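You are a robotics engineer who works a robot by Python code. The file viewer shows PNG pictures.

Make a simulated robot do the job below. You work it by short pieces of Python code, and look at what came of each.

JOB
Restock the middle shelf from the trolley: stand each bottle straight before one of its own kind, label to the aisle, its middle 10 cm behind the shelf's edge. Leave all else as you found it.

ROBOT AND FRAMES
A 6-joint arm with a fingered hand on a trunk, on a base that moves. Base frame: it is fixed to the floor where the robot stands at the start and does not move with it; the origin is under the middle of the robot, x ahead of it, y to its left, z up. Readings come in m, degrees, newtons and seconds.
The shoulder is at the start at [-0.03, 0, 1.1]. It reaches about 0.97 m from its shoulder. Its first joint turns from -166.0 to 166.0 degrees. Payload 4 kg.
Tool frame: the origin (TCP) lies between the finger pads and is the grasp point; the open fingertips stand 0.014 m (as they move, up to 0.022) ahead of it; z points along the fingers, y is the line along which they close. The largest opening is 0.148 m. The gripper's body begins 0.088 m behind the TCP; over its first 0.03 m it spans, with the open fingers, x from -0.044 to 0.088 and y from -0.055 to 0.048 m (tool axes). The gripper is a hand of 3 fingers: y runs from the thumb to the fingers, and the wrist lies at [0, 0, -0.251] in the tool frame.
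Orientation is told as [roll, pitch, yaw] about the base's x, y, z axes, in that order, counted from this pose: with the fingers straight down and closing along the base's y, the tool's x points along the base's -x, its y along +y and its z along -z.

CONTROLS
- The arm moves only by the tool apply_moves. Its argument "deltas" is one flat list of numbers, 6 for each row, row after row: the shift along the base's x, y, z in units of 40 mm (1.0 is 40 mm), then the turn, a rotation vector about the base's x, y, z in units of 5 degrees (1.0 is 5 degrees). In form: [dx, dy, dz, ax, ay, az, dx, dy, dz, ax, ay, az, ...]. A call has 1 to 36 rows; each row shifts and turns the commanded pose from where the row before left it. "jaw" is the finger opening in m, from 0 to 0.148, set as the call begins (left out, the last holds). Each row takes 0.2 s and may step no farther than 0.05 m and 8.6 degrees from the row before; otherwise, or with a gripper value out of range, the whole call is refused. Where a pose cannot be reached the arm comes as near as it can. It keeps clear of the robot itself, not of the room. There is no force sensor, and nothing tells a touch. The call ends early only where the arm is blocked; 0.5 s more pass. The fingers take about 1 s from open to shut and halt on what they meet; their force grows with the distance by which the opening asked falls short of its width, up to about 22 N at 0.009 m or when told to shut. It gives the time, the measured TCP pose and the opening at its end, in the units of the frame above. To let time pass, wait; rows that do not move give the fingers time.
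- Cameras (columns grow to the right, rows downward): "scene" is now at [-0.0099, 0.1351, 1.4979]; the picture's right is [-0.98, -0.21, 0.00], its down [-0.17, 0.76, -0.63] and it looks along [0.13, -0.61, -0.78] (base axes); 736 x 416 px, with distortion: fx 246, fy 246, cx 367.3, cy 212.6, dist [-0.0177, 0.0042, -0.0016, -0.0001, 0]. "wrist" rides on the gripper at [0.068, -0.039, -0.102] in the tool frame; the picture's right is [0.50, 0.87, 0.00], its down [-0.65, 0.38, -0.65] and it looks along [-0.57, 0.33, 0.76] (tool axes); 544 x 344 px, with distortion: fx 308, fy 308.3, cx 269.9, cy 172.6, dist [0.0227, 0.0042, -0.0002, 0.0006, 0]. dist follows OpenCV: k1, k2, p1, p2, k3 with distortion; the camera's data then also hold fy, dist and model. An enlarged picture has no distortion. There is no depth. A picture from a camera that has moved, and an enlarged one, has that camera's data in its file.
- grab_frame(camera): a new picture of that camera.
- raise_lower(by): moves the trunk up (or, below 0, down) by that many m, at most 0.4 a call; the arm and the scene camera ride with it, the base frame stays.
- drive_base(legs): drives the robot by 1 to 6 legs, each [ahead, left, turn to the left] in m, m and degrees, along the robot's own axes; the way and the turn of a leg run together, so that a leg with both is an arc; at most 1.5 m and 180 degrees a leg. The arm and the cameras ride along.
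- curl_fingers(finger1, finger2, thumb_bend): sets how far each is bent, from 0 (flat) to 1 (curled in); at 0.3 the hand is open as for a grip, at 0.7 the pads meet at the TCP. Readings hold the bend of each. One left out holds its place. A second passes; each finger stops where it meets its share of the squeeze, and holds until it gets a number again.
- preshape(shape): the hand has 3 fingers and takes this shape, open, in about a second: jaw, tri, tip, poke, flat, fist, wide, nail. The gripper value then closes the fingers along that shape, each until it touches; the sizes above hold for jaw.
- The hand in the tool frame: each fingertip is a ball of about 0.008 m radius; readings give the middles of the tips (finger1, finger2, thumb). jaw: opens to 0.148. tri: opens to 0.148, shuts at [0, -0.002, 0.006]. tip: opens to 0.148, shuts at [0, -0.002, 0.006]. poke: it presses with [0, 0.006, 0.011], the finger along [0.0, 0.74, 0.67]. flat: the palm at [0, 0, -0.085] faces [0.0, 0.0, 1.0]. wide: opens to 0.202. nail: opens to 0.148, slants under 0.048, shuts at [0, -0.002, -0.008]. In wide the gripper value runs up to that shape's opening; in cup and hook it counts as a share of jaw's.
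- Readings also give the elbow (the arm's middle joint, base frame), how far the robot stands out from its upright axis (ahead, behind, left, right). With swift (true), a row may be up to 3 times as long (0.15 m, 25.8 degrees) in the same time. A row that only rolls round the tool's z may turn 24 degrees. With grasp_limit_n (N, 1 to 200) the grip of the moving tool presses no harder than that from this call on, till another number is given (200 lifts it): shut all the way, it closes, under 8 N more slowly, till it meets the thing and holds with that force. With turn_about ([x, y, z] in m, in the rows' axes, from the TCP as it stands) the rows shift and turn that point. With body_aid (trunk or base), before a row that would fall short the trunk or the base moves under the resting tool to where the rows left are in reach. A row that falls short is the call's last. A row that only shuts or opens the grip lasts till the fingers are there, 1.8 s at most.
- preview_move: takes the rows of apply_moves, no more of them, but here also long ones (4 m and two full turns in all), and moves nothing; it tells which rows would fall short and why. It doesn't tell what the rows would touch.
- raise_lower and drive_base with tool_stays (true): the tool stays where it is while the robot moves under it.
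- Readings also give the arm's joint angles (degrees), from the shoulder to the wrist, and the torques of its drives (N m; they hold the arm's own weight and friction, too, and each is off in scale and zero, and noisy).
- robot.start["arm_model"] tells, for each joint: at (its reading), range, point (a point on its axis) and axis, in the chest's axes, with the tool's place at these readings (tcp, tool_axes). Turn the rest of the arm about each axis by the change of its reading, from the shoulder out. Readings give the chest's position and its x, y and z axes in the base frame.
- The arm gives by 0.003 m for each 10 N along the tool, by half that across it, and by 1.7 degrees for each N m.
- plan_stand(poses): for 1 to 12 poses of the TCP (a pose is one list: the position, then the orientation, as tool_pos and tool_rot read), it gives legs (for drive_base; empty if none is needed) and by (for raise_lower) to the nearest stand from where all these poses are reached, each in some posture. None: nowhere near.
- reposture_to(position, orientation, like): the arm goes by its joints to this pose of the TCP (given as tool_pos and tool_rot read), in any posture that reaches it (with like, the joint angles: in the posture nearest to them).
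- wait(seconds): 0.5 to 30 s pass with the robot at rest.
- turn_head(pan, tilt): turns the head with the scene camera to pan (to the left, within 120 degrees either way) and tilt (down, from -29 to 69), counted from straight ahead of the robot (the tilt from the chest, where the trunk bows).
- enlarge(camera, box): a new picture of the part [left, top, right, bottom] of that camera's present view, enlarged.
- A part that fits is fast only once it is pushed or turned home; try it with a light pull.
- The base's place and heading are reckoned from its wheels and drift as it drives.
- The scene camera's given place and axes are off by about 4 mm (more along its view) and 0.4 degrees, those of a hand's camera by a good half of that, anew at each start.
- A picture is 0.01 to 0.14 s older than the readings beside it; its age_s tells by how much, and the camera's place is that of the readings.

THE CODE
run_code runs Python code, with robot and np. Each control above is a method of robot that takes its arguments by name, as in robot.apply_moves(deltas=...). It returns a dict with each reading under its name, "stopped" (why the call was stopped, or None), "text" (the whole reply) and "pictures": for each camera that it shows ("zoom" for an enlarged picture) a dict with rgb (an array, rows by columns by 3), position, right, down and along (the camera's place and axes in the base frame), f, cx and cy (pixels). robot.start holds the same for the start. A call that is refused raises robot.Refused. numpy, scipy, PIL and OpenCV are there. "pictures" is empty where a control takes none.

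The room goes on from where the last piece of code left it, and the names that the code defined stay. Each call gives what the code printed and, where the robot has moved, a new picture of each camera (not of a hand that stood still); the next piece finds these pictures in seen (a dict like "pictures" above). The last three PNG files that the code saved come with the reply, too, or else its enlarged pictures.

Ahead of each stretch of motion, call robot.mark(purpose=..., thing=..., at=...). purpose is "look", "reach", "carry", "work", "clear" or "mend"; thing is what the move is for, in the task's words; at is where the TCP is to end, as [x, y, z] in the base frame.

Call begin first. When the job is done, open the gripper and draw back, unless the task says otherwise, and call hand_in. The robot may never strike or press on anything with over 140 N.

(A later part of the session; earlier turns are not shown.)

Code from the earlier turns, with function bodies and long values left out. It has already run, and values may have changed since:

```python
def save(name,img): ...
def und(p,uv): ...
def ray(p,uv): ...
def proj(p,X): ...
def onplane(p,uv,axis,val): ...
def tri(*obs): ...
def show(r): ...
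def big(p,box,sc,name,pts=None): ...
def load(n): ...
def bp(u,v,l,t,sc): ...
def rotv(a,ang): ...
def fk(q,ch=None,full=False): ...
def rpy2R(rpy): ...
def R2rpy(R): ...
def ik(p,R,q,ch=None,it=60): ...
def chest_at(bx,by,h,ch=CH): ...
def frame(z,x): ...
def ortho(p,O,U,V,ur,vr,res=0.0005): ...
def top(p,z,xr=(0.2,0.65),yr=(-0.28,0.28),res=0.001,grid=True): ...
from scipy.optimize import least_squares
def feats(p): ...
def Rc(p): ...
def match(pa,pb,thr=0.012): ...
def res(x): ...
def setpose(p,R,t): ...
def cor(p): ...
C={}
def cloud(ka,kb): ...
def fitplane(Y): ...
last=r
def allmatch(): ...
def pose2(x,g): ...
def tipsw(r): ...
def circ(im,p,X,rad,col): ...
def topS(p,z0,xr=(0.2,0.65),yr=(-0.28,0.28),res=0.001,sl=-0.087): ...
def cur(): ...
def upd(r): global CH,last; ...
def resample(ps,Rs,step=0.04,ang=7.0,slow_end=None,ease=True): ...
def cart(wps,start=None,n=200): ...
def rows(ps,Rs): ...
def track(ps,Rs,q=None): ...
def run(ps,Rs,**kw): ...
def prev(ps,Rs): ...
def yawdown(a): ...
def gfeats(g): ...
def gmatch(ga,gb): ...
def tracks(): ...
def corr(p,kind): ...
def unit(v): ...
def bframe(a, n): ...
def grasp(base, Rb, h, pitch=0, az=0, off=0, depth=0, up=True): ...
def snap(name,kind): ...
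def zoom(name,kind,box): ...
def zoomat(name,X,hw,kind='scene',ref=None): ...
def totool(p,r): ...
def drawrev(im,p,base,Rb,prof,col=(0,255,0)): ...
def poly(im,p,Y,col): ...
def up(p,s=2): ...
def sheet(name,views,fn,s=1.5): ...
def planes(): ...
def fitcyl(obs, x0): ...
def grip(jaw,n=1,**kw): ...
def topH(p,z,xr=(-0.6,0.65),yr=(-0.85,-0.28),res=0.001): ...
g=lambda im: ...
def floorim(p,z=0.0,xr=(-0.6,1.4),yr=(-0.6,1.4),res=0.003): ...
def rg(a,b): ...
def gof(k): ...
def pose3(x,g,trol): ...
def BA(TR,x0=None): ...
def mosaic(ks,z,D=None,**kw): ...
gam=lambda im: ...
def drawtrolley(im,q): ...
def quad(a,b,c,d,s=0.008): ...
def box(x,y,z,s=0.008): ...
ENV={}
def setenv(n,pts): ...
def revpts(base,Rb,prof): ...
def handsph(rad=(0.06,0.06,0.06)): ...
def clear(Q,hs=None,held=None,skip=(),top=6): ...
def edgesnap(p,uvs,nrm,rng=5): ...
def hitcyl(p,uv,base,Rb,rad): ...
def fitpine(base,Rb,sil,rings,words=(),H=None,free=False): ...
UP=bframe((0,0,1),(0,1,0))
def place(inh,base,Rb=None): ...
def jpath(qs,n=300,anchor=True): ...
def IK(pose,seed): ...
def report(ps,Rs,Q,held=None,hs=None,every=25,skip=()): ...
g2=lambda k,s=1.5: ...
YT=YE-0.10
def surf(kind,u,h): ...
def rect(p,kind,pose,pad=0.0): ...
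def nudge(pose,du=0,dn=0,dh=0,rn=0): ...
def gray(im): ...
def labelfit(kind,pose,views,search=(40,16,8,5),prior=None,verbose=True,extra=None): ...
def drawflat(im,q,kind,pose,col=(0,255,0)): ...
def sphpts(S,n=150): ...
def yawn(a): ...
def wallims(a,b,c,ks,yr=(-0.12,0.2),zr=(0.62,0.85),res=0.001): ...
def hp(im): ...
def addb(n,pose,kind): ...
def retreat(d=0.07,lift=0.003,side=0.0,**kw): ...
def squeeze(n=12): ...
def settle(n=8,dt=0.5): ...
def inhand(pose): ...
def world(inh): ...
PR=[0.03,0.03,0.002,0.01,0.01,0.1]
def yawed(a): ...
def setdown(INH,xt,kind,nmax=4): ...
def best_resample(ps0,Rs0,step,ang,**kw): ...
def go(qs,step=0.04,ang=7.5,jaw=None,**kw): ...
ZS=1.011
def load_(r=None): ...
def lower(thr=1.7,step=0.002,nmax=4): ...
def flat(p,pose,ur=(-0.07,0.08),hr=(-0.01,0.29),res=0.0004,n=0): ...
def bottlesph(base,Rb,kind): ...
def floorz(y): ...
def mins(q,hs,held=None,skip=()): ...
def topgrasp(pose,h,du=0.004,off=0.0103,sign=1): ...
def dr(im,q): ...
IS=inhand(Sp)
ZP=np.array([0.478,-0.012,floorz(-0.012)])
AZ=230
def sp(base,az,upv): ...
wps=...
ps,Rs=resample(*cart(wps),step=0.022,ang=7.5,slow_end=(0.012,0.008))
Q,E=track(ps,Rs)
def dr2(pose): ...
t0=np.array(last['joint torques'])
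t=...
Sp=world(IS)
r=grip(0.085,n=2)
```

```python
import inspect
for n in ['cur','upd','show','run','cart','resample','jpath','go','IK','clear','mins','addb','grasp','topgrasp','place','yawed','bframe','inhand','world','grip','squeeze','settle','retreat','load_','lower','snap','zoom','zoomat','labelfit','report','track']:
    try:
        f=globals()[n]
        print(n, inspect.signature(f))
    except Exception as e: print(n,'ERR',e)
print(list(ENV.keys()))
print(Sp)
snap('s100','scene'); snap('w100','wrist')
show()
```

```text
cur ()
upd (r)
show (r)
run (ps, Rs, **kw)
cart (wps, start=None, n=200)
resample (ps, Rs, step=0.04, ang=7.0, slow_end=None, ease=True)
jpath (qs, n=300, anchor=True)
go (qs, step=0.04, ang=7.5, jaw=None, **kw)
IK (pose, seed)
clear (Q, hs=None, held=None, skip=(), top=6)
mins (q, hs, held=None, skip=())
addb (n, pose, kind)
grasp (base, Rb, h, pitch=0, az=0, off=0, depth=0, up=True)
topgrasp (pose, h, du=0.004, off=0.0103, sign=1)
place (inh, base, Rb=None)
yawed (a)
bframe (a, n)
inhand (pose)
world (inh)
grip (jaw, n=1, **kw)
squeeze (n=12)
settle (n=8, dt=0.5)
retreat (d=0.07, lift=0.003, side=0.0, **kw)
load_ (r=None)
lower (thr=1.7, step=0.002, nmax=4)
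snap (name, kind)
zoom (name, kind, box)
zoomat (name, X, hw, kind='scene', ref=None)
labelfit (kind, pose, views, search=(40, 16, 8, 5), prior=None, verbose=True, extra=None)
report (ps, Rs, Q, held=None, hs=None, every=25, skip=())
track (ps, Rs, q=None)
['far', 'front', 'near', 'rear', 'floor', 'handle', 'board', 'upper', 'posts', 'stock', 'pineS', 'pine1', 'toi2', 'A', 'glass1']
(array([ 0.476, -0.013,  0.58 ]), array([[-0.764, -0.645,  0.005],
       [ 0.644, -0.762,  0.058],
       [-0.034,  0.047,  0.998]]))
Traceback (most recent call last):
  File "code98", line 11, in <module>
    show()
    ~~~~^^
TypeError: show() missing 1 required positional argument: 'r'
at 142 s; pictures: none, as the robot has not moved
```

```python
print(cur())
from PIL import Image
print(C['w100'].keys() if isinstance(C['w100'],dict) else type(C['w100']))
Image.fromarray(C['w100']['rgb']).resize((1088,688),Image.LANCZOS).save('a.png')
Image.fromarray(C['s100']['rgb']).resize((1472,832),Image.LANCZOS).save('b.png')
z=zoomat('z100',np.array([0.43,0.04,0.70]),0.2)
Image.fromarray(C['z100']['rgb']).save('c.png')
```

```text
(array([0.483, 0.014, 0.822]), array([[-0.763,  0.646, -0.001],
       [ 0.645,  0.762, -0.058],
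       [-0.037, -0.045, -0.998]]))
dict_keys(['position', 'right', 'down', 'along', 'f', 'cx', 'cy', 'fy', 'dist', 'model', 'age_s', 'rgb'])
Traceback (most recent call last):
  File "code99", line 7, in <module>
    z=zoomat('z100',np.array([0.43,0.04,0.70]),0.2)
  File "code34", line 10, in zoomat
    return zoom(name,kind,[u-hw,v-hh,u+hw,v+hh])
  File "code34", line 5, in zoom
    P[name]=robot.enlarge(camera=kind,box=[int(v) for v in box])['pictures']['zoom'];C[name]=corr(P[name],kind);return C[name]
            ~~~~~~~~~~~~~^^^^^^^^^^^^^^^^^^^^^^^^^^^^^^^^^^^^^^^
Refused: the box must be [left, top, right, bottom]
at 142 s; pictures: a.png, b.png
```

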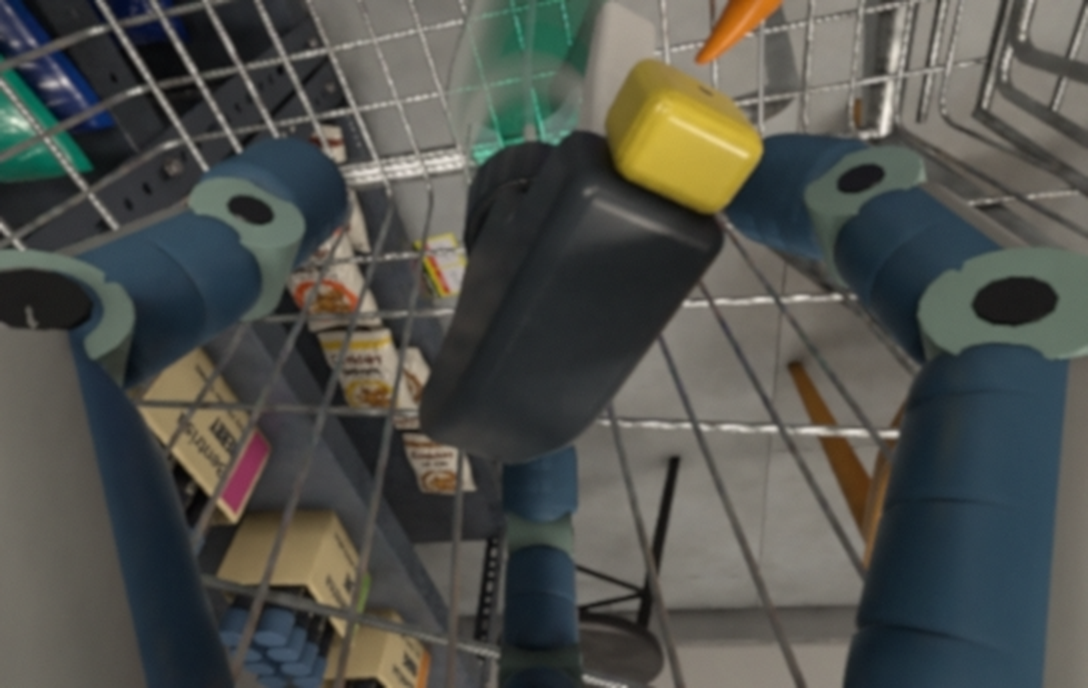

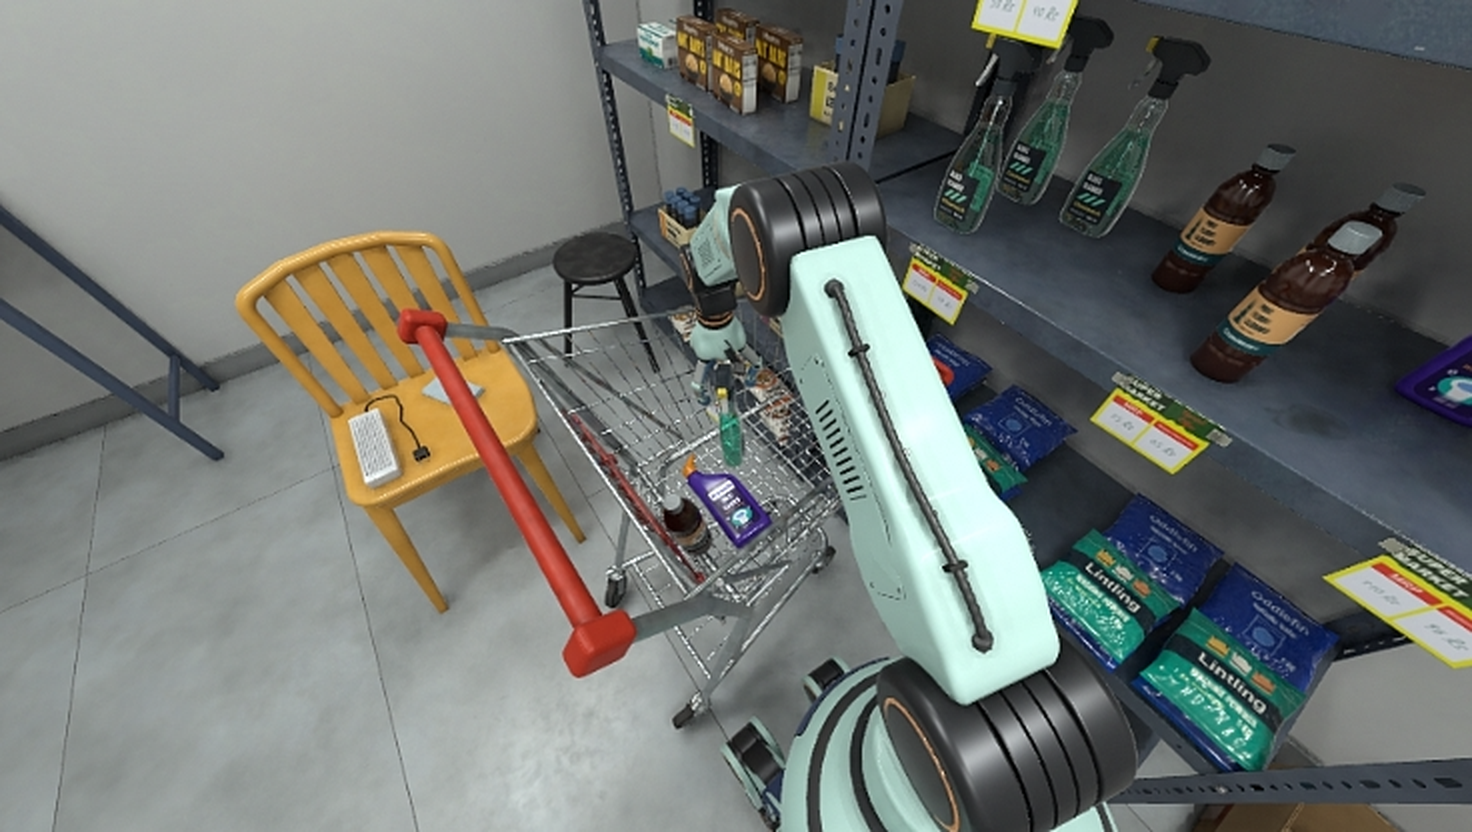

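```python
z=zoomat('z100',np.array([0.47,0.0,0.74]),60)
Image.fromarray(C['z100']['rgb']).resize((1472,832),Image.LANCZOS).save('c.png')
print(C['z100']['rgb'].shape)
r=robot.preview_move(deltas=[0]*6)
print(r['text'])
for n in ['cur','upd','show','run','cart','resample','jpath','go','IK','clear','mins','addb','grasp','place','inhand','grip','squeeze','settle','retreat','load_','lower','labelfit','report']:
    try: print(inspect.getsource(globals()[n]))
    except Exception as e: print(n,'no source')
```

```text
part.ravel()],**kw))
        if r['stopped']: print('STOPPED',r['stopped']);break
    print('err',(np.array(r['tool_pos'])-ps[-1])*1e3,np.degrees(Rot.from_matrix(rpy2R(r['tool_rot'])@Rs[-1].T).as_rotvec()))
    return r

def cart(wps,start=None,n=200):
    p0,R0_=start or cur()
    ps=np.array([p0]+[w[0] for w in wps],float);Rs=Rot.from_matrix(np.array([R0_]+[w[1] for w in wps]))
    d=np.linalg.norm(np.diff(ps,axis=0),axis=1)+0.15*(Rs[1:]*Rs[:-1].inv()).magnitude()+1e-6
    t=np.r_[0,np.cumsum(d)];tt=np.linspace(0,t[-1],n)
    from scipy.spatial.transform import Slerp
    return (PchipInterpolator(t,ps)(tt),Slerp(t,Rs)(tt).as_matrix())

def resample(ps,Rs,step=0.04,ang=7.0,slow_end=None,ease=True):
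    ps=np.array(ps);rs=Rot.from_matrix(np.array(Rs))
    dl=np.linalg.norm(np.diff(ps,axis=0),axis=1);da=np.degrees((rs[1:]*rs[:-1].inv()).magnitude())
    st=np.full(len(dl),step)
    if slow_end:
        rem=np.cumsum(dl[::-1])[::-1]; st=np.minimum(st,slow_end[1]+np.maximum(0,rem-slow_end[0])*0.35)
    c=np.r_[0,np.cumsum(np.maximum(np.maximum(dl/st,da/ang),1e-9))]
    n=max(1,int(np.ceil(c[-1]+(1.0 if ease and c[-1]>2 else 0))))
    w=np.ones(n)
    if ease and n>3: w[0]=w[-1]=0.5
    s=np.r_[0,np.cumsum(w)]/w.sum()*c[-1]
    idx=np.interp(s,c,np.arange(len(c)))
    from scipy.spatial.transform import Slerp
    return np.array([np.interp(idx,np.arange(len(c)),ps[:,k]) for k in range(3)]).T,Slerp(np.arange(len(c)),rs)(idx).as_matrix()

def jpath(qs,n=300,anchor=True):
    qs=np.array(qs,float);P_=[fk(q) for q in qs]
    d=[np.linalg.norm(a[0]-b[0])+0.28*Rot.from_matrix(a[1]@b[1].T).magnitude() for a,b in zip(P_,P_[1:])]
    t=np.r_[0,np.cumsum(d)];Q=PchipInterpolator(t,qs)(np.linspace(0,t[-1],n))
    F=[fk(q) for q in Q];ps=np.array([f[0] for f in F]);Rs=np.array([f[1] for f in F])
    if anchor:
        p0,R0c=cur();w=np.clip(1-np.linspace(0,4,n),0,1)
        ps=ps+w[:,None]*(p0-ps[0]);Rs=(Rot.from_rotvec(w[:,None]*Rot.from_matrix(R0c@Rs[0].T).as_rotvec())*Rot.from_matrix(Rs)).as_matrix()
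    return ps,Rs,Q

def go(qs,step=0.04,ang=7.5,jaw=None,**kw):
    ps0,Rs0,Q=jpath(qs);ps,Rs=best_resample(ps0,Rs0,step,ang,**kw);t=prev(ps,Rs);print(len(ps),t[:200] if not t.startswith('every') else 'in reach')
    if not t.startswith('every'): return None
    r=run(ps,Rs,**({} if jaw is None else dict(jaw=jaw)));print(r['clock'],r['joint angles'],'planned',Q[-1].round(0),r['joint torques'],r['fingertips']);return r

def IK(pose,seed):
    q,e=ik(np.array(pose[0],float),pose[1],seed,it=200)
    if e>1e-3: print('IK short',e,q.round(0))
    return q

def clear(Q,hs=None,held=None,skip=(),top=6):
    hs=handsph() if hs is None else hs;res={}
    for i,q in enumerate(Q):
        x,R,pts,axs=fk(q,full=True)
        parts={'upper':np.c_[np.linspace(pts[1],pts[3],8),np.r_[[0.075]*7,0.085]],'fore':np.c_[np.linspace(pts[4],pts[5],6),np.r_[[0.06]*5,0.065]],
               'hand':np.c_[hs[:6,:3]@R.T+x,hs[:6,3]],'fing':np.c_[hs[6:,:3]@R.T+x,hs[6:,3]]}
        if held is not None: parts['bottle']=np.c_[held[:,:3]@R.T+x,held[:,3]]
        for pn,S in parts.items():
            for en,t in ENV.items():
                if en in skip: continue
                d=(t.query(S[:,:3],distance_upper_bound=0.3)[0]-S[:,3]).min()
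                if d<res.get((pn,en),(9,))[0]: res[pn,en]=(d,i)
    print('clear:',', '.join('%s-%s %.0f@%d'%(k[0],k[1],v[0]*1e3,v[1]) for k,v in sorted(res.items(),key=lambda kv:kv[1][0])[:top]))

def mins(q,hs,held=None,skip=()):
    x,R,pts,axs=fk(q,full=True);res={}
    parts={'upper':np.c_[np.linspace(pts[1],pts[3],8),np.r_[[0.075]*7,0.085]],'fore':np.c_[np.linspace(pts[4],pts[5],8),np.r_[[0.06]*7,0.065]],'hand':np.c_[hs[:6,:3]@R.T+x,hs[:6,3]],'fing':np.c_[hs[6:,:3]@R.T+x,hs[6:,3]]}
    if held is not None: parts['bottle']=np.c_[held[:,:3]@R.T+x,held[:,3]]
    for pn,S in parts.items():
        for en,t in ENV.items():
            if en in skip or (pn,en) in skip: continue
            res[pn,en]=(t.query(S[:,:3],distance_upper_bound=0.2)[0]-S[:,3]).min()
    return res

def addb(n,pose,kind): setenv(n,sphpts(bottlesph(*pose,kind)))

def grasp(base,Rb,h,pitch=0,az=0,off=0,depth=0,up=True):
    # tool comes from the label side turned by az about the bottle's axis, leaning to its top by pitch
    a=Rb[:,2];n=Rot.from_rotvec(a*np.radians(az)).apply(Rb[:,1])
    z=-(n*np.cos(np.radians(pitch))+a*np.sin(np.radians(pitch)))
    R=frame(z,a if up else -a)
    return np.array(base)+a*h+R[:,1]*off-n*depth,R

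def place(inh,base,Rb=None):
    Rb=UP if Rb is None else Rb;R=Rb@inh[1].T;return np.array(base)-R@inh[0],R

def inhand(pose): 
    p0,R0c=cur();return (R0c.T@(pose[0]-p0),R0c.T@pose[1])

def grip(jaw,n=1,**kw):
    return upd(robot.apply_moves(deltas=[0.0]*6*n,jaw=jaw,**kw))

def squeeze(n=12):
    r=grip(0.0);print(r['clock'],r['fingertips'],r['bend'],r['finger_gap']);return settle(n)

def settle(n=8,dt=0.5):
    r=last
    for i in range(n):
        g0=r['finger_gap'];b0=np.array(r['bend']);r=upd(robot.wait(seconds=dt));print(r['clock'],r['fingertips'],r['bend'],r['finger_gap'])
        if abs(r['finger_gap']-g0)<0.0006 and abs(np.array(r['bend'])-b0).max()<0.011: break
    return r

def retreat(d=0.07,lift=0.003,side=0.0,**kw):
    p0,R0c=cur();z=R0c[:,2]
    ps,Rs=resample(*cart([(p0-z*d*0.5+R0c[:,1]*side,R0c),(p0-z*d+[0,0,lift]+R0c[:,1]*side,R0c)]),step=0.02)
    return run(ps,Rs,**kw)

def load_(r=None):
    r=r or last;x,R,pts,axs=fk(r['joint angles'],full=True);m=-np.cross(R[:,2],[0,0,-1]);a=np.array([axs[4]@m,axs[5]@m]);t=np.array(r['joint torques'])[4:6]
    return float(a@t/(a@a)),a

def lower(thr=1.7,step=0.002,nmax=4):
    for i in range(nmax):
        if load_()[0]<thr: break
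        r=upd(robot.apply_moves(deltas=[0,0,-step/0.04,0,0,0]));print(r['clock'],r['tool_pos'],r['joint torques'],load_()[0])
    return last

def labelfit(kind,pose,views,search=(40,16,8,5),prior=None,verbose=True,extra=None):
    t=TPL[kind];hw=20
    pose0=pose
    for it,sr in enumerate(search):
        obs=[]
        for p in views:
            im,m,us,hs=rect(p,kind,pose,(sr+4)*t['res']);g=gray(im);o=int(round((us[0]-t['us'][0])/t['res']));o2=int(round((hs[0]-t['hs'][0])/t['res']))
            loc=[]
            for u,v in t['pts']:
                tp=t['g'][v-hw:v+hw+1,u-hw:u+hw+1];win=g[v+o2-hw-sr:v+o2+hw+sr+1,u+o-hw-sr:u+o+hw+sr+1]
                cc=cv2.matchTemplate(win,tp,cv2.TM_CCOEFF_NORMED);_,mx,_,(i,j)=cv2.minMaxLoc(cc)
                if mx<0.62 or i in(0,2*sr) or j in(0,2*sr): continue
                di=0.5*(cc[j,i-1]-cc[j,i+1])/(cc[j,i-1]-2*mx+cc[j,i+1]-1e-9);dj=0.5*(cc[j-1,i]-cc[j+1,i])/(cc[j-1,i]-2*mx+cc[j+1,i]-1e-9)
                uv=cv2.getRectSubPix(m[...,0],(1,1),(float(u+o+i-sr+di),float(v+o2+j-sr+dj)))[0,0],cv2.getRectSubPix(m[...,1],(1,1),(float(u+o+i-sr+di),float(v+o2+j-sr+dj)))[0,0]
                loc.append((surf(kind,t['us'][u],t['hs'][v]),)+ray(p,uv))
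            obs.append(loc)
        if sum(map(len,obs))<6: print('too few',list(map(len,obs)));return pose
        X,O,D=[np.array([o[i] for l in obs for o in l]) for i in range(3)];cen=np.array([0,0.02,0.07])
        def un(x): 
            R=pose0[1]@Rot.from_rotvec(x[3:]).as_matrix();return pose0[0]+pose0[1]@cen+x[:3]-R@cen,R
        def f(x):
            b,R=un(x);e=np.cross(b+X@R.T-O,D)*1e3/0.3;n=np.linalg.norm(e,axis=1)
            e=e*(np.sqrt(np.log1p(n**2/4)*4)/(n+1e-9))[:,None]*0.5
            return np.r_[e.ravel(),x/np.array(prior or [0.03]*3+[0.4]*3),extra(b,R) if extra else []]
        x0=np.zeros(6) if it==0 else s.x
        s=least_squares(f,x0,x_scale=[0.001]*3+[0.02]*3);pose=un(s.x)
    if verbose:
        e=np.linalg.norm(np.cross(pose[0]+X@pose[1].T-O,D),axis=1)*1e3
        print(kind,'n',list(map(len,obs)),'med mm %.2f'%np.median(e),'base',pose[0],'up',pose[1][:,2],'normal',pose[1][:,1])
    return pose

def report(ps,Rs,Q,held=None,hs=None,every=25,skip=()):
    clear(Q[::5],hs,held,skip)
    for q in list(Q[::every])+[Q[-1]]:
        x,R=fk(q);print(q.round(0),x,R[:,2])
at 142 s; pictures: scene, wrist, c.png
```

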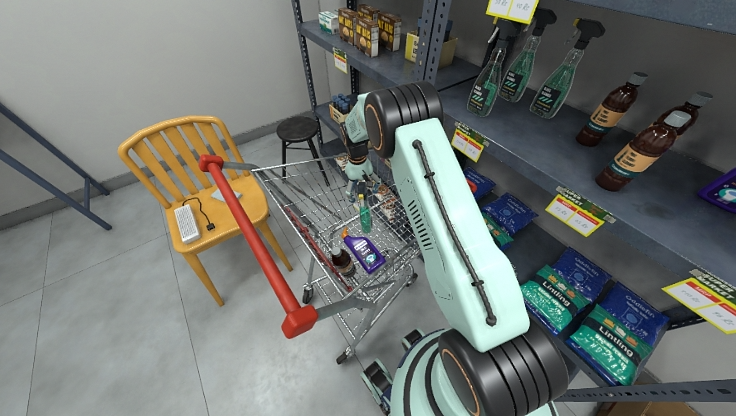

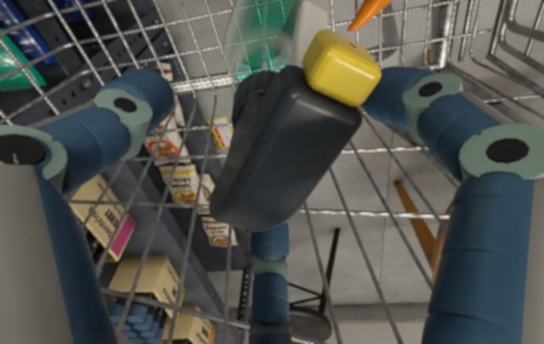

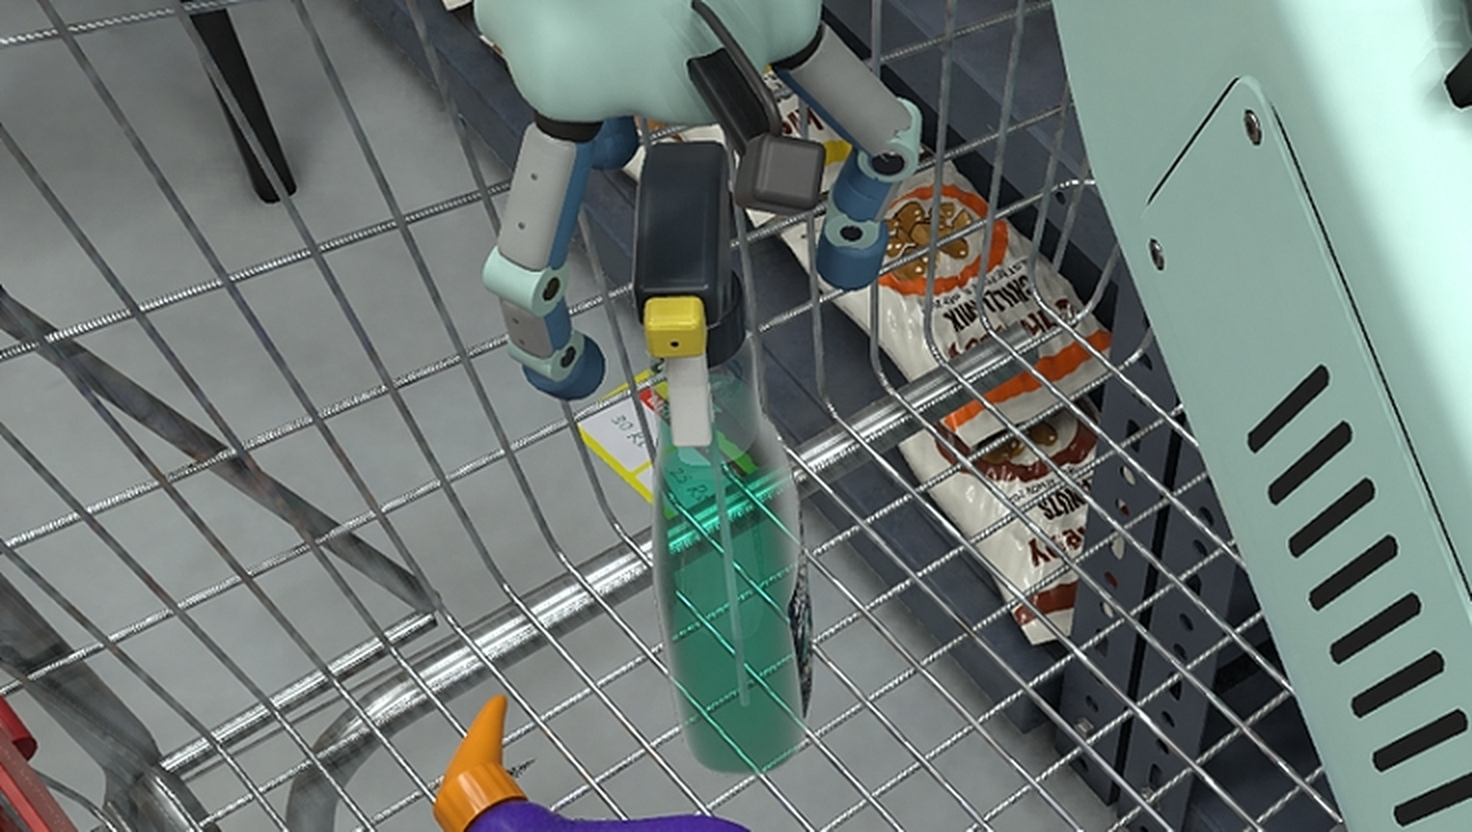

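```python
print(last['joint angles'],last['fingertips'])
upS=np.array([0.02,0.104,1]);upS/=np.linalg.norm(upS)
S2=(Sp[0].copy(),bframe(upS,Sp[1][:,1]))
print(S2)
addb('sprayS',S2,'glass')
for pitch in (22,25,28,32):
  for az in (-8,0,8):
    G=grasp(*S2,0.085,pitch,az,0.02,0.008)
    qg=IK(G,[34,79,0,66,-92,-61,119])
    pre=(G[0]-G[1][:,2]*0.055,G[1]);qp=IK(pre,qg)
    hs=handsph(0.136) if 'jaw' in str(inspect.signature(handsph)) else handsph()
    a=mins(qg,hs,skip=('sprayS',));b=mins(qp,hs)
    f=lambda m:', '.join('%s-%s %.0f'%(k[0],k[1],v*1e3) for k,v in sorted(m.items(),key=lambda kv:kv[1])[:4])
    print(pitch,az,qg.round(0),'|',f(a),'|',qp.round(0),f(b))
```

```text
[14.8, 48.2, 0.0, 74.9, -1.3, 47.6, -63.3] [[0.0432, 0.0252, 0.0064], [-0.0438, 0.0246, 0.0064], [0.0007, -0.051, 0.0053]]
(array([ 0.476, -0.013,  0.58 ]), array([[-0.764, -0.645,  0.02 ],
       [ 0.643, -0.759,  0.103],
       [-0.052,  0.092,  0.994]]))
(rad=(0.06, 0.06, 0.06))
22 -8 [ 35.  81.   0.  67. -87. -64. 114.] | fore-near 26, fing-floor 27, fing-far 40, fing-A 53 | [ 40.  77.   0.  73. -90. -67. 112.] fore-near -1, fing-sprayS 11, hand-near 40, fore-front 44
22 0 [ 35.  84.   0.  57. -97. -68. 121.] | fing-floor 27, fore-near 33, fing-far 39, fore-front 47 | [  40.   80.    0.   62. -100.  -71.  120.] fing-sprayS 13, fore-near 16, fore-front 23, fing-floor 49
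22 8 [  35.   89.    0.   44. -106.  -74.  129.] | fing-floor 27, upper-near 29, fore-front 34, fore-near 34 | [  40.   86.    0.   47. -109.  -77.  128.] fore-front 7, fing-sprayS 14, fore-near 29, hand-front 42
25 -8 [ 35.  79.   0.  69. -88. -61. 115.] | fing-floor 28, fore-near 33, fing-far 38, fing-A 53 | [ 40.  75.   0.  75. -91. -64. 113.] fore-near 7, fing-sprayS 11, hand-near 47, fing-floor 52
25 0 [ 35.  82.   0.  59. -98. -65. 122.] | fing-floor 28, fing-far 37, fore-near 42, fing-A 51 | [  40.   78.    0.   65. -101.  -68.  120.] fing-sprayS 13, fore-near 26, fore-front 35, fing-floor 52
25 8 [  35.   87.    0.   47. -107.  -71.  129.] | fing-floor 28, fing-far 37, upper-near 43, fore-front 44 | [  39.   83.    0.   51. -110.  -74.  128.] fing-sprayS 14, fore-front 19, fore-near 41, fing-floor 52
28 -8 [ 34.  77.   0.  70. -89. -58. 116.] | fing-floor 29, fing-far 36, fore-near 41, fing-A 53 | [ 39.  73.   0.  77. -91. -61. 114.] fing-sprayS 11, fore-near 15, hand-near 54, fing-floor 56
28 0 [ 34.  80.   0.  61. -99. -62. 123.] | fing-floor 29, fing-far 36, fore-near 50, fing-A 51 | [  39.   76.    0.   67. -102.  -65.  121.] fing-sprayS 13, fore-near 35, fore-front 48, fing-floor 56
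28 8 [  34.   84.    0.   50. -109.  -68.  129.] | fing-floor 29, fing-far 36, fing-A 50, fore-front 54 | [  39.   80.    0.   54. -111.  -71.  128.] fing-sprayS 14, fore-front 32, fore-near 52, fing-floor 56
32 -8 [ 33.  75.   0.  72. -90. -54. 117.] | fing-floor 31, fing-far 34, fore-near 51, fing-A 53 | [ 38.  70.   0.  79. -93. -56. 115.] fing-sprayS 11, fore-near 27, hand-sprayS 56, fing-floor 61
32 0 [  34.   78.    0.   64. -101.  -58.  124.] | fing-floor 31, fing-far 34, fing-A 51, fore-near 61 | [  38.   73.    0.   70. -104.  -61.  122.] fing-sprayS 12, fore-near 48, hand-sprayS 56, fing-floor 61
32 8 [  34.   82.    0.   53. -111.  -64.  130.] | fing-floor 30, fing-far 34, fing-A 50, fore-near 68 | [  38.   77.    0.   58. -113.  -67.  128.] fing-sprayS 14, fore-front 50, hand-sprayS 57, fing-floor 60
at 142 s; pictures: none, as the robot has not moved
```

```python
am=robot.start['arm_model']
print([ (j['range']) for j in (am['joints'] if 'joints' in am else am.values()) if isinstance(j,dict) and 'range' in j])
G=grasp(*S2,0.083,20,0,0.02,0.012)
INHs=(G[1].T@(S2[0]-G[0]),G[1].T@S2[1])
for seed in ([35,84,0,57,-97,-68,121],[35,84,0,57,83,68,-59]):
    qg=IK(G,seed);print('grasp',qg.round(0))
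    # follow: lift, then go to shelf
    way=[(S2[0]+[0,0,0.12],S2[1]),(np.array([0.42,-0.06,0.88]),yawed(-25)),(np.array([0.33,-0.18,ZS+0.03]),yawed(-10)),(np.array([0.275,-0.30,ZS+0.015]),UP),(np.array([0.275,YT,ZS]),UP)]
    q=qg
    for b,Rb in way:
        T=place(INHs,b,Rb);q=IK(T,q);m=mins(q,handsph(),skip=('sprayS',));print('  ',q.round(0),f(m))
print(UP,yawed(10))
```

```text
[]
grasp [ 35.  86.   0.  55. -96. -70. 122.]
   [ 36.  68.   0.  73. -97. -70. 122.] fing-far 50, fore-near 75, fore-front 94, upper-handle 111
   [  3.  50.   0.  76. 120. -90.  49.] upper-handle 92, fore-far 99, fore-rear 113, hand-far 124
   [ 18.  19.   0. 106. 102. -70.  39.] fing-board 178, upper-far inf, upper-front inf, upper-near inf
   [ 37.  17.   0. 113.  79. -47.  47.] fing-board 63, fing-glass1 129, hand-upper 129, fing-upper 157
   [ 50.  33.   0.  90.  77. -36.  40.] fing-board 20, fing-glass1 48, hand-board 74, hand-glass1 91
grasp [ 35.  86.   0.  55.  84.  70. -58.]
   [ 36.  68.   0.  73.  83.  70. -58.] fing-far 50, fore-near 75, fore-front 94, upper-handle 111
   [   3.   50.    0.   76.  -60.   90. -131.] upper-handle 92, fore-far 99, fore-rear 113, hand-far 124
   [  18.   19.    0.  106.  -78.   70. -141.] fing-board 178, upper-far inf, upper-front inf, upper-near inf
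   [  37.   17.    0.  113. -100.   47. -133.] fing-board 63, fing-glass1 129, hand-upper 129, fing-upper 157
   [  50.   33.    0.   90. -103.   36. -141.] fing-board 20, fing-glass1 48, hand-board 74, hand-glass1 91
[[1. 0. 0.]
 [0. 1. 0.]
 [0. 0. 1.]] [[ 0.985 -0.174  0.   ]
 [ 0.174  0.985  0.   ]
 [ 0.     0.     1.   ]]
at 142 s; pictures: none, as the robot has not moved
```

```python
qn=np.array(last['joint angles'],float)
p0,R0c=cur()
L1=(p0-R0c[:,2]*0.03+R0c[:,1]*0.003,R0c);L2=(p0-R0c[:,2]*0.065+R0c[:,1]*0.003,R0c)
q1=IK(L1,qn);q2=IK(L2,q1)
def back(G,d): return (G[0]-G[1][:,2]*d,G[1])
PRE=back(grasp(*S2,0.083,27,1,0.02,0.012),0.072);qp=IK(PRE,[39,76,0,67,-102,-65,121])
W3=grasp(*S2,0.215,33,-8,0.02,-0.066);q3=IK(W3,qp)
print(q1.round(0),q2.round(0),q3.round(0),qp.round(0))
print(f(mins(qp,handsph((0.076,)*3))),'|',f(mins(q3,handsph((0.076,)*3))))
best=None
from scipy.optimize import minimize
def mk(x):
    qa=np.array([x[0],x[1],0,x[2],-12,25,-35.]);qb=np.array([x[3],x[4],0,x[5],-45,-8,32.]);qc=np.array([x[6],x[7],0,x[8],-78,-35,92.]);return qa,qb,qc
tg=[np.array([0.478,-0.012,0.912]),np.array([0.462,-0.055,0.905]),np.array([0.447,-0.066,0.86])]
mid=[]
for w,t in zip(([-12,25,-35.],[-45,-8,32.],[-78,-35,92.]),tg):
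    s=least_squares(lambda x:(fk(np.r_[x[0],x[1],0,x[2],w])[0]-t)*100,[20,45,90]);mid.append(np.r_[s.x[0],s.x[1],0,s.x[2],w]);print(mid[-1].round(0),s.cost)
qs=[qn,q1,q2]+mid+[q3,qp]
ps0,Rs0,Q=jpath(qs)
clear(Q[:45:3],handsph((0.051,)*3));clear(Q[45::3],handsph((0.076,)*3),top=8)
report(ps0,Rs0,Q,hs=handsph((0.076,)*3),every=15)
```

```text
[ 14.  45.   0.  75.  -1.  50. -63.] [ 14.  42.   0.  75.  -1.  54. -63.] [ 40.  55.   0.  91. -97. -57. 119.] [  40.   76.    0.   66. -104.  -67.  121.]
fing-sprayS 30, fore-near 30, fore-front 37, fing-floor 48 | fing-sprayS 23, fore-near 53, hand-near 75, fing-far 90
[ 16.  31.   0.  96. -12.  25. -35.] 1.343968081973099e-26
[ 24.  29.   0. 111. -45.  -8.  32.] 6.159973778738341e-25
[ 36.  39.   0. 108. -78. -35.  92.] 1.171417337574248e-18
clear: fing-sprayS 8@1, fing-far 47@0, hand-sprayS 50@0, hand-far 83@0, upper-handle 107@0, fore-far 140@0
clear: fing-sprayS 19@74, fore-near 32@84, fore-front 41@84, fing-far 48@0, fing-floor 54@84, hand-near 69@77, hand-front 72@84, hand-sprayS 80@81
clear: fing-sprayS 15@0, fing-far 30@0, fore-near 33@59, fore-front 45@59, hand-sprayS 50@0, fing-floor 60@59
[ 15.  48.   0.  75.  -1.  48. -63.] [0.483 0.013 0.822] [-0.001 -0.058 -0.998]
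[ 14.  43.   0.  75.  -1.  53. -63.] [0.484 0.02  0.878] [-0.008 -0.057 -0.998]
[ 14.  39.   0.  78.  -2.  50. -60.] [0.492 0.014 0.913] [ 0.07  -0.09  -0.993]
[ 15.  34.   0.  86.  -6.  40. -51.] [0.488 0.002 0.919] [ 0.171 -0.151 -0.974]
[ 16.  32.   0.  94. -10.  28. -39.] [ 0.48  -0.009  0.914] [ 0.266 -0.201 -0.943]
[ 16.  31.   0.  99. -15.  20. -28.] [ 0.475 -0.019  0.908] [ 0.335 -0.231 -0.913]
[ 18.  30.   0. 103. -22.  13. -14.] [ 0.468 -0.031  0.902] [ 0.392 -0.252 -0.885]
[ 20.  29.   0. 107. -29.   5.   2.] [ 0.46  -0.042  0.898] [ 0.447 -0.254 -0.858]
[ 22.  29.   0. 110. -37.  -1.  17.] [ 0.456 -0.05   0.898] [ 0.507 -0.235 -0.829]
[ 24.  29.   0. 111. -45.  -8.  32.] [ 0.462 -0.055  0.905] [ 0.576 -0.199 -0.793]
[ 26.  30.   0. 111. -52. -14.  46.] [ 0.469 -0.061  0.91 ] [ 0.633 -0.152 -0.759]
[ 29.  31.   0. 110. -59. -20.  60.] [ 0.468 -0.068  0.904] [ 0.664 -0.093 -0.742]
[ 32.  34.   0. 110. -67. -25.  73.] [ 0.462 -0.072  0.889] [ 0.677 -0.021 -0.736]
[ 34.  37.   0. 108. -74. -31.  85.] [ 0.453 -0.071  0.872] [ 0.678  0.066 -0.732]
[ 36.  40.   0. 107. -80. -37.  95.] [ 0.445 -0.063  0.855] [ 0.672  0.169 -0.721]
[ 38.  44.   0. 104. -86. -44. 105.] [ 0.442 -0.056  0.841] [ 0.664  0.281 -0.693]
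[ 40.  48.   0.  98. -92. -51. 114.] [ 0.442 -0.053  0.826] [ 0.647  0.391 -0.655]
[ 40.  54.   0.  92. -97. -56. 119.] [ 0.444 -0.05   0.805] [ 0.619  0.485 -0.618]
[  40.   60.    0.   85. -100.  -61.  120.] [ 0.448 -0.047  0.777] [ 0.59   0.556 -0.586]
[  40.   68.    0.   76. -102.  -64.  121.] [ 0.455 -0.049  0.741] [ 0.566  0.608 -0.557]
[  40.   76.    0.   66. -104.  -67.  121.] [ 0.461 -0.054  0.701] [ 0.554  0.639 -0.534]
at 142 s; pictures: none, as the robot has not moved
```

```python
L2=(p0-R0c[:,2]*0.07+R0c[:,1]*0.002,R0c)
robot.mark(purpose="clear",thing="glass cleaner spray bottle",at=[float(v) for v in L2[0]])
ps,Rs=resample(*cart([L2]),step=0.02)
r=run(ps,Rs,jaw=0.136);print(r['clock'],r['joint angles'],r['fingertips'])
snap('w101','wrist')
z=zoomat('z101',np.array([0.47,0.0,0.74]),60)
Image.fromarray(C['z101']['rgb']).resize((1104,624),Image.LANCZOS).save('c.png')
```

```text
err [-0.685 -1.503 -0.99 ] [0. 0. 0.]
143.1 [14.5, 41.9, 0.0, 74.7, -1.2, 54.1, -63.3] [[0.0661, 0.0379, 0.0057], [-0.0658, 0.0374, 0.006], [-0.001, -0.0762, 0.0065]]
at 143 s; pictures: scene, wrist, c.png
```

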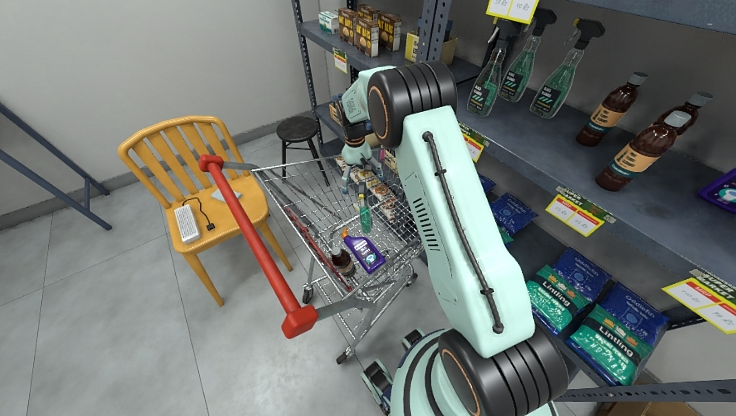

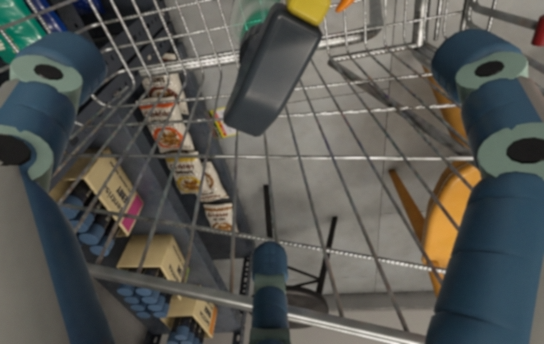

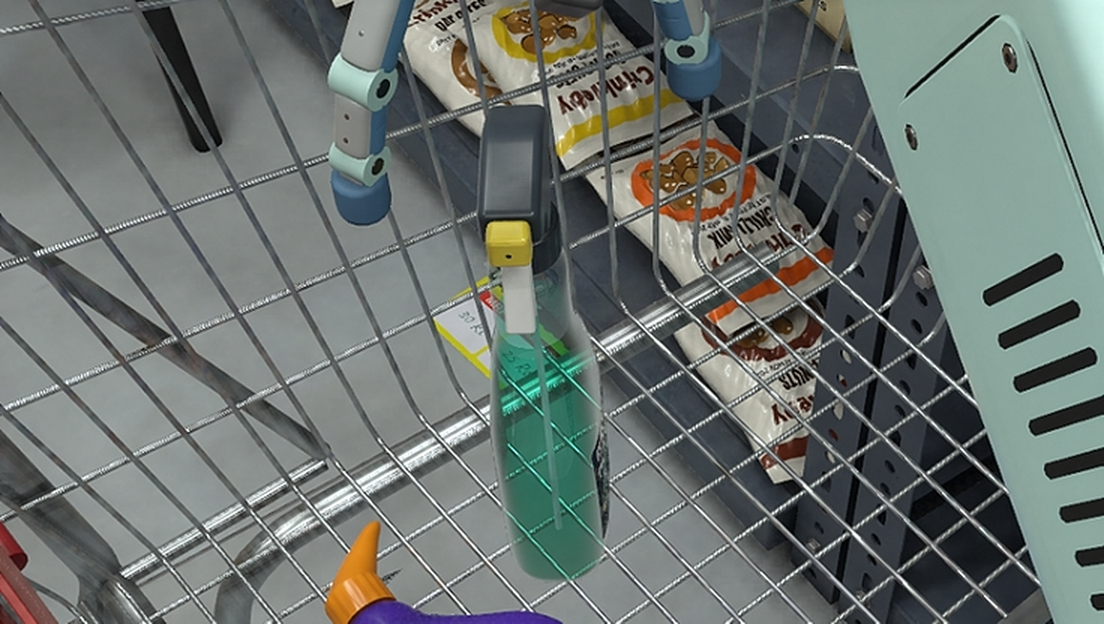

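```python
qn=np.array(last['joint angles'],float)
qs=[qn]+mid+[q3,qp]
ps0,Rs0,Q=jpath(qs);clear(Q[::3],handsph((0.076,)*3),top=8)
ps,Rs=best_resample(ps0,Rs0,0.04,7.5,slow_end=(0.03,0.02));Qt,E=track(ps,Rs);print(len(ps));print(Qt.round(0))
print(prev(ps,Rs)[:300])
```

```text
clear: fing-sprayS 19@88, fore-near 33@99, fing-far 36@0, fore-front 41@99, fing-floor 54@99, hand-near 69@91, hand-front 72@99, hand-sprayS 80@96
25
[[  15.   42.    0.   75.   -1.   54.  -63.]
 [  15.   40.    0.   78.   -2.   50.  -60.]
 [  15.   36.    0.   85.   -5.   42.  -54.]
 [  15.   33.    0.   90.   -8.   34.  -46.]
 [  16.   31.    0.   95.  -11.   27.  -37.]
 [  16.   30.    0.   99.  -16.   20.  -27.]
 [  18.   30.    0.  103.  -21.   13.  -15.]
 [  19.   29.    0.  106.  -27.    8.   -3.]
 [  21.   29.    0.  109.  -33.    2.    9.]
 [  22.   29.    0.  110.  -39.   -3.   20.]
 [  24.   29.    0.  111.  -45.   -8.   31.]
 [  26.   29.    0.  111.  -50.  -13.   42.]
 [  28.   30.    0.  111.  -56.  -17.   53.]
 [  30.   32.    0.  110.  -62.  -22.   64.]
 [  32.   34.    0.  109.  -67.  -26.   74.]
 [  34.   36.    0.  109.  -73.  -30.   84.]
 [  36.   39.    0.  108.  -78.  -35.   92.]
 [  37.   42.    0.  105.  -84.  -41.  101.]
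 [  39.   45.    0.  102.  -89.  -46.  109.]
 [  40.   50.    0.   96.  -94.  -53.  116.]
 [  40.   58.    0.   87.  -99.  -60.  120.]
 [  40.   65.    0.   79. -102.  -63.  121.]
 [  40.   70.    0.   73. -103.  -65.  121.]
 [  40.   74.    0.   68. -104.  -66.  121.]
 [  40.   76.    0.   66. -104.  -67.  121.]]
every row is in reach
fingertips at the last pose, as now bent (base frame): [[0.515, -0.044, 0.756], [0.475, -0.102, 0.644], [0.406, -0.001, 0.694]]
at 143 s; pictures: scene, wrist
```

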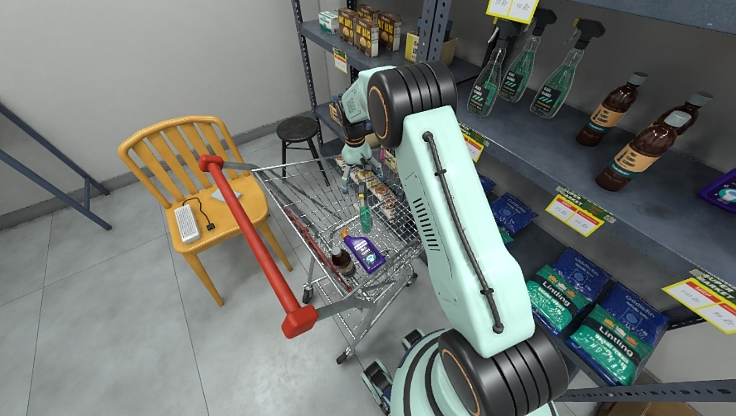

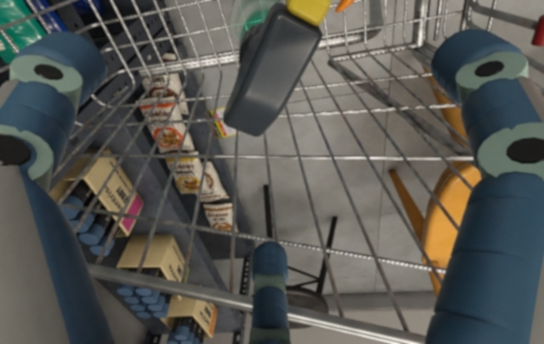

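```python
robot.mark(purpose="reach",thing="glass cleaner spray bottle",at=[float(v) for v in G[0]])
r=run(ps,Rs);print(r['clock'],r['joint angles'],r['joint torques'])
snap('w102','wrist');snap('s102','scene')
S3=labelfit('glass',S2,[C['w102']],prior=PR)
print(PR)
```

```text
err [1.566 1.12  0.458] [ 0.151 -0.206  0.164]
148.4 [40.2, 76.2, 0.0, 65.5, -103.7, -67.3, 121.1] [3.19, -24.05, -0.88, -3.71, 0.48, -0.73, -0.01]
glass n [45] med mm 0.12 base [ 0.472 -0.009  0.579] up [0.011 0.09  0.996] normal [-0.575 -0.814  0.08 ]
[0.03, 0.03, 0.002, 0.01, 0.01, 0.1]
at 148 s; pictures: scene, wrist
```

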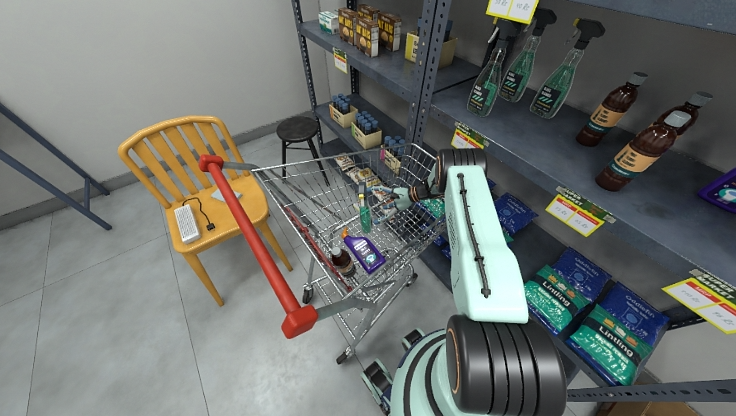

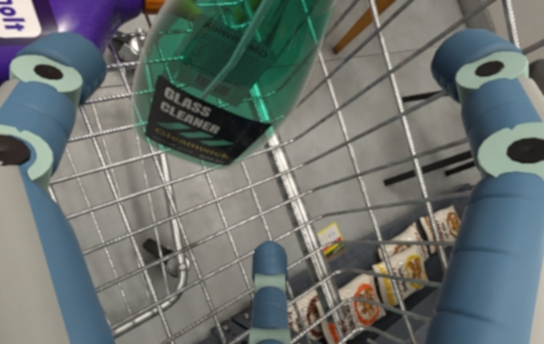

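```python
z=zoomat('z102',np.array([0.47,-0.03,0.72]),60)
S3b=labelfit('glass',S3,[C['w102']],prior=[0.03,0.03,0.002,0.03,0.03,0.2])
sheet([(C['w102'],dr2(S3)),(C['z102'],dr2(S3))]) if False else None
```

```text
glass n [48] med mm 0.12 base [ 0.472 -0.008  0.579] up [0.006 0.082 0.997] normal [-0.581 -0.811  0.07 ]
at 148 s; pictures: 317_zoom.png
```

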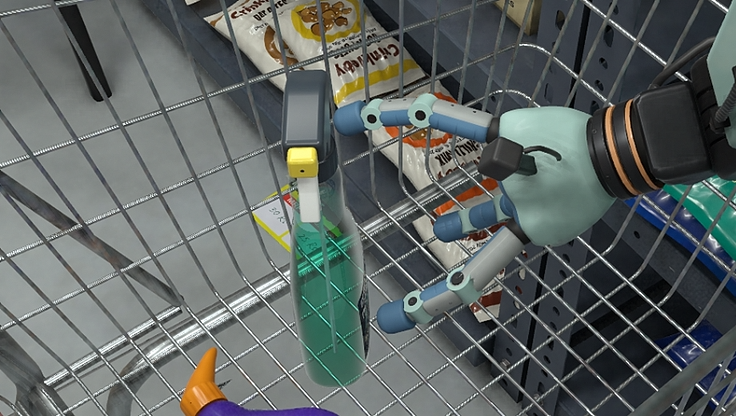

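```python
S3=S3b
sheet('a.png',[C['w102'],C['z102']],dr2(S3))
addb('sprayS',S3,'glass')
qn=np.array(last['joint angles'],float)
for pitch,az in ((20,0),(18,0),(18,-2),(16,0)):
    G=grasp(*S3,0.080,pitch,az,0.02,0.011);qg=IK(G,qn)
    M=grasp(*S3,0.088,(pitch+25)/2,az,0.02,-0.022)
    ps0,Rs0=cart([M,G]);Qt,E=track(ps0[::10],Rs0[::10]);print(pitch,az,qg.round(0));clear(Qt,handsph((0.076,)*3),top=7)
```

```text
20 0 [  36.   90.    0.   47. -100.  -74.  125.]
clear: fing-sprayS 0@19, fing-floor 8@19, fore-front 17@12, fore-near 20@16, upper-near 28@19, hand-sprayS 31@19, fing-A 33@19
18 0 [  36.   92.    0.   45. -100.  -76.  125.]
clear: fing-sprayS 1@19, fing-floor 8@19, fore-front 14@12, fore-near 15@17, upper-near 18@19, fing-A 33@19, hand-sprayS 35@19
18 -2 [ 36.  90.   0.  48. -97. -75. 123.]
clear: fing-sprayS 1@19, fing-floor 7@19, fore-near 14@17, fore-front 18@12, upper-near 26@19, fing-A 33@19, hand-sprayS 35@19
16 0 [ 36.  93.   0.  42. -99. -78. 126.]
clear: fing-sprayS 1@19, fing-floor 7@19, upper-near 8@19, fore-near 9@19, fore-front 11@13, fing-A 33@19, hand-sprayS 37@19
at 148 s; pictures: a.png
```

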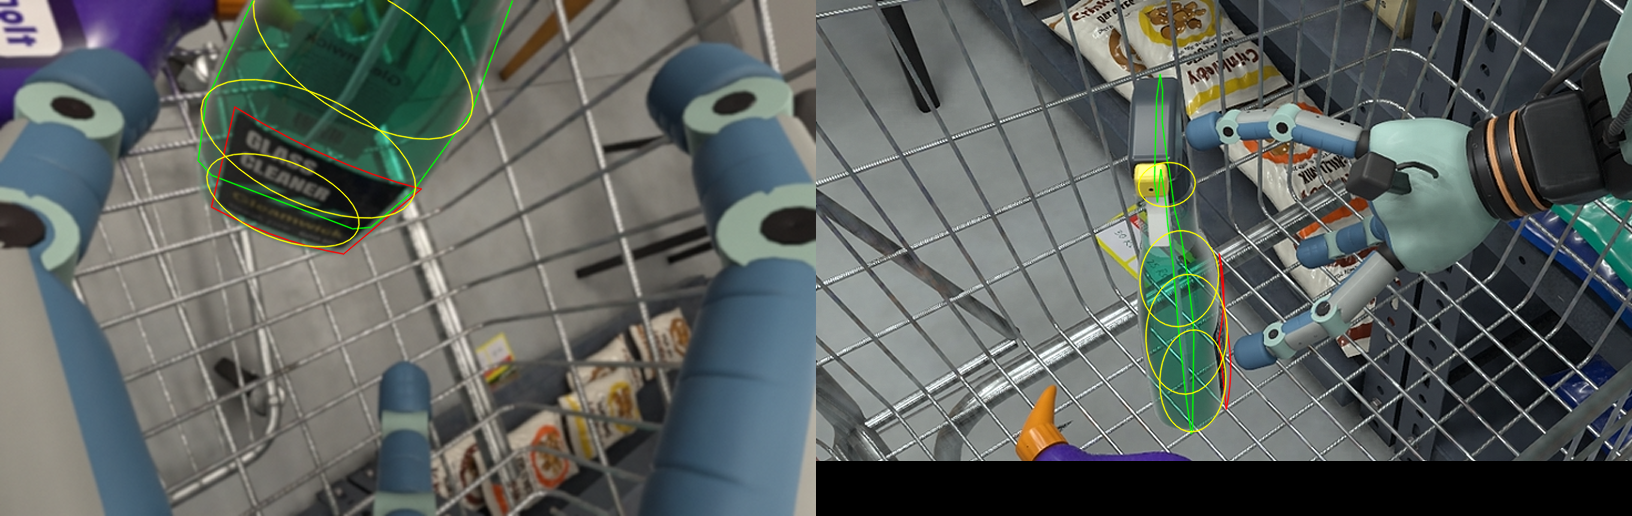

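```python
G=grasp(*S3,0.086,21,-2,0.02,0.014);qg=IK(G,qn)
M=grasp(*S3,0.096,24,-2,0.02,-0.022)
ps0,Rs0=cart([M,G]);Qt,E=track(ps0[::10],Rs0[::10]);print(qg.round(0));clear(Qt,handsph((0.079,)*3),top=7)
ps,Rs=resample(ps0,Rs0,step=0.02,ang=4)
t=prev(ps,Rs);print(len(ps),t)
if t.startswith('every'):
    robot.mark(purpose="reach",thing="glass cleaner spray bottle",at=[float(v) for v in G[0]])
    r=run(ps,Rs,jaw=0.143);print(r['clock'],r['joint angles'],r['joint torques'],r['fingertips'],load_())
    snap('w103','wrist');z=zoomat('z103',np.array([0.47,-0.03,0.72]),60)
    sheet('a.png',[C['w103'],C['z103']],dr2(S3))
```

```text
[ 35.  87.   0.  53. -98. -72. 123.]
clear: fing-sprayS -1@19, fing-floor 12@19, hand-sprayS 26@19, fore-near 26@11, fore-front 30@10, fing-far 34@19, fing-A 37@19
6 every row is in reach
fingertips at the last pose, as now bent (base frame): [[0.545, 0.002, 0.724], [0.516, -0.046, 0.604], [0.44, 0.048, 0.658]]
err [ 1.137 -0.154  1.166] [-0.326 -0.072 -0.145]
149.9 [35.4, 86.2, 0.0, 53.8, -98.1, -71.3, 122.1] [2.96, -22.98, -0.97, -4.2, 0.55, -0.74, -0.03] [[0.0684, 0.04, 0.0056], [-0.0684, 0.0397, 0.0063], [0.0002, -0.0802, 0.0056]] (1.0343842379980155, array([ 0.494, -0.74 ]))
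at 150 s; pictures: scene, wrist, a.png
```

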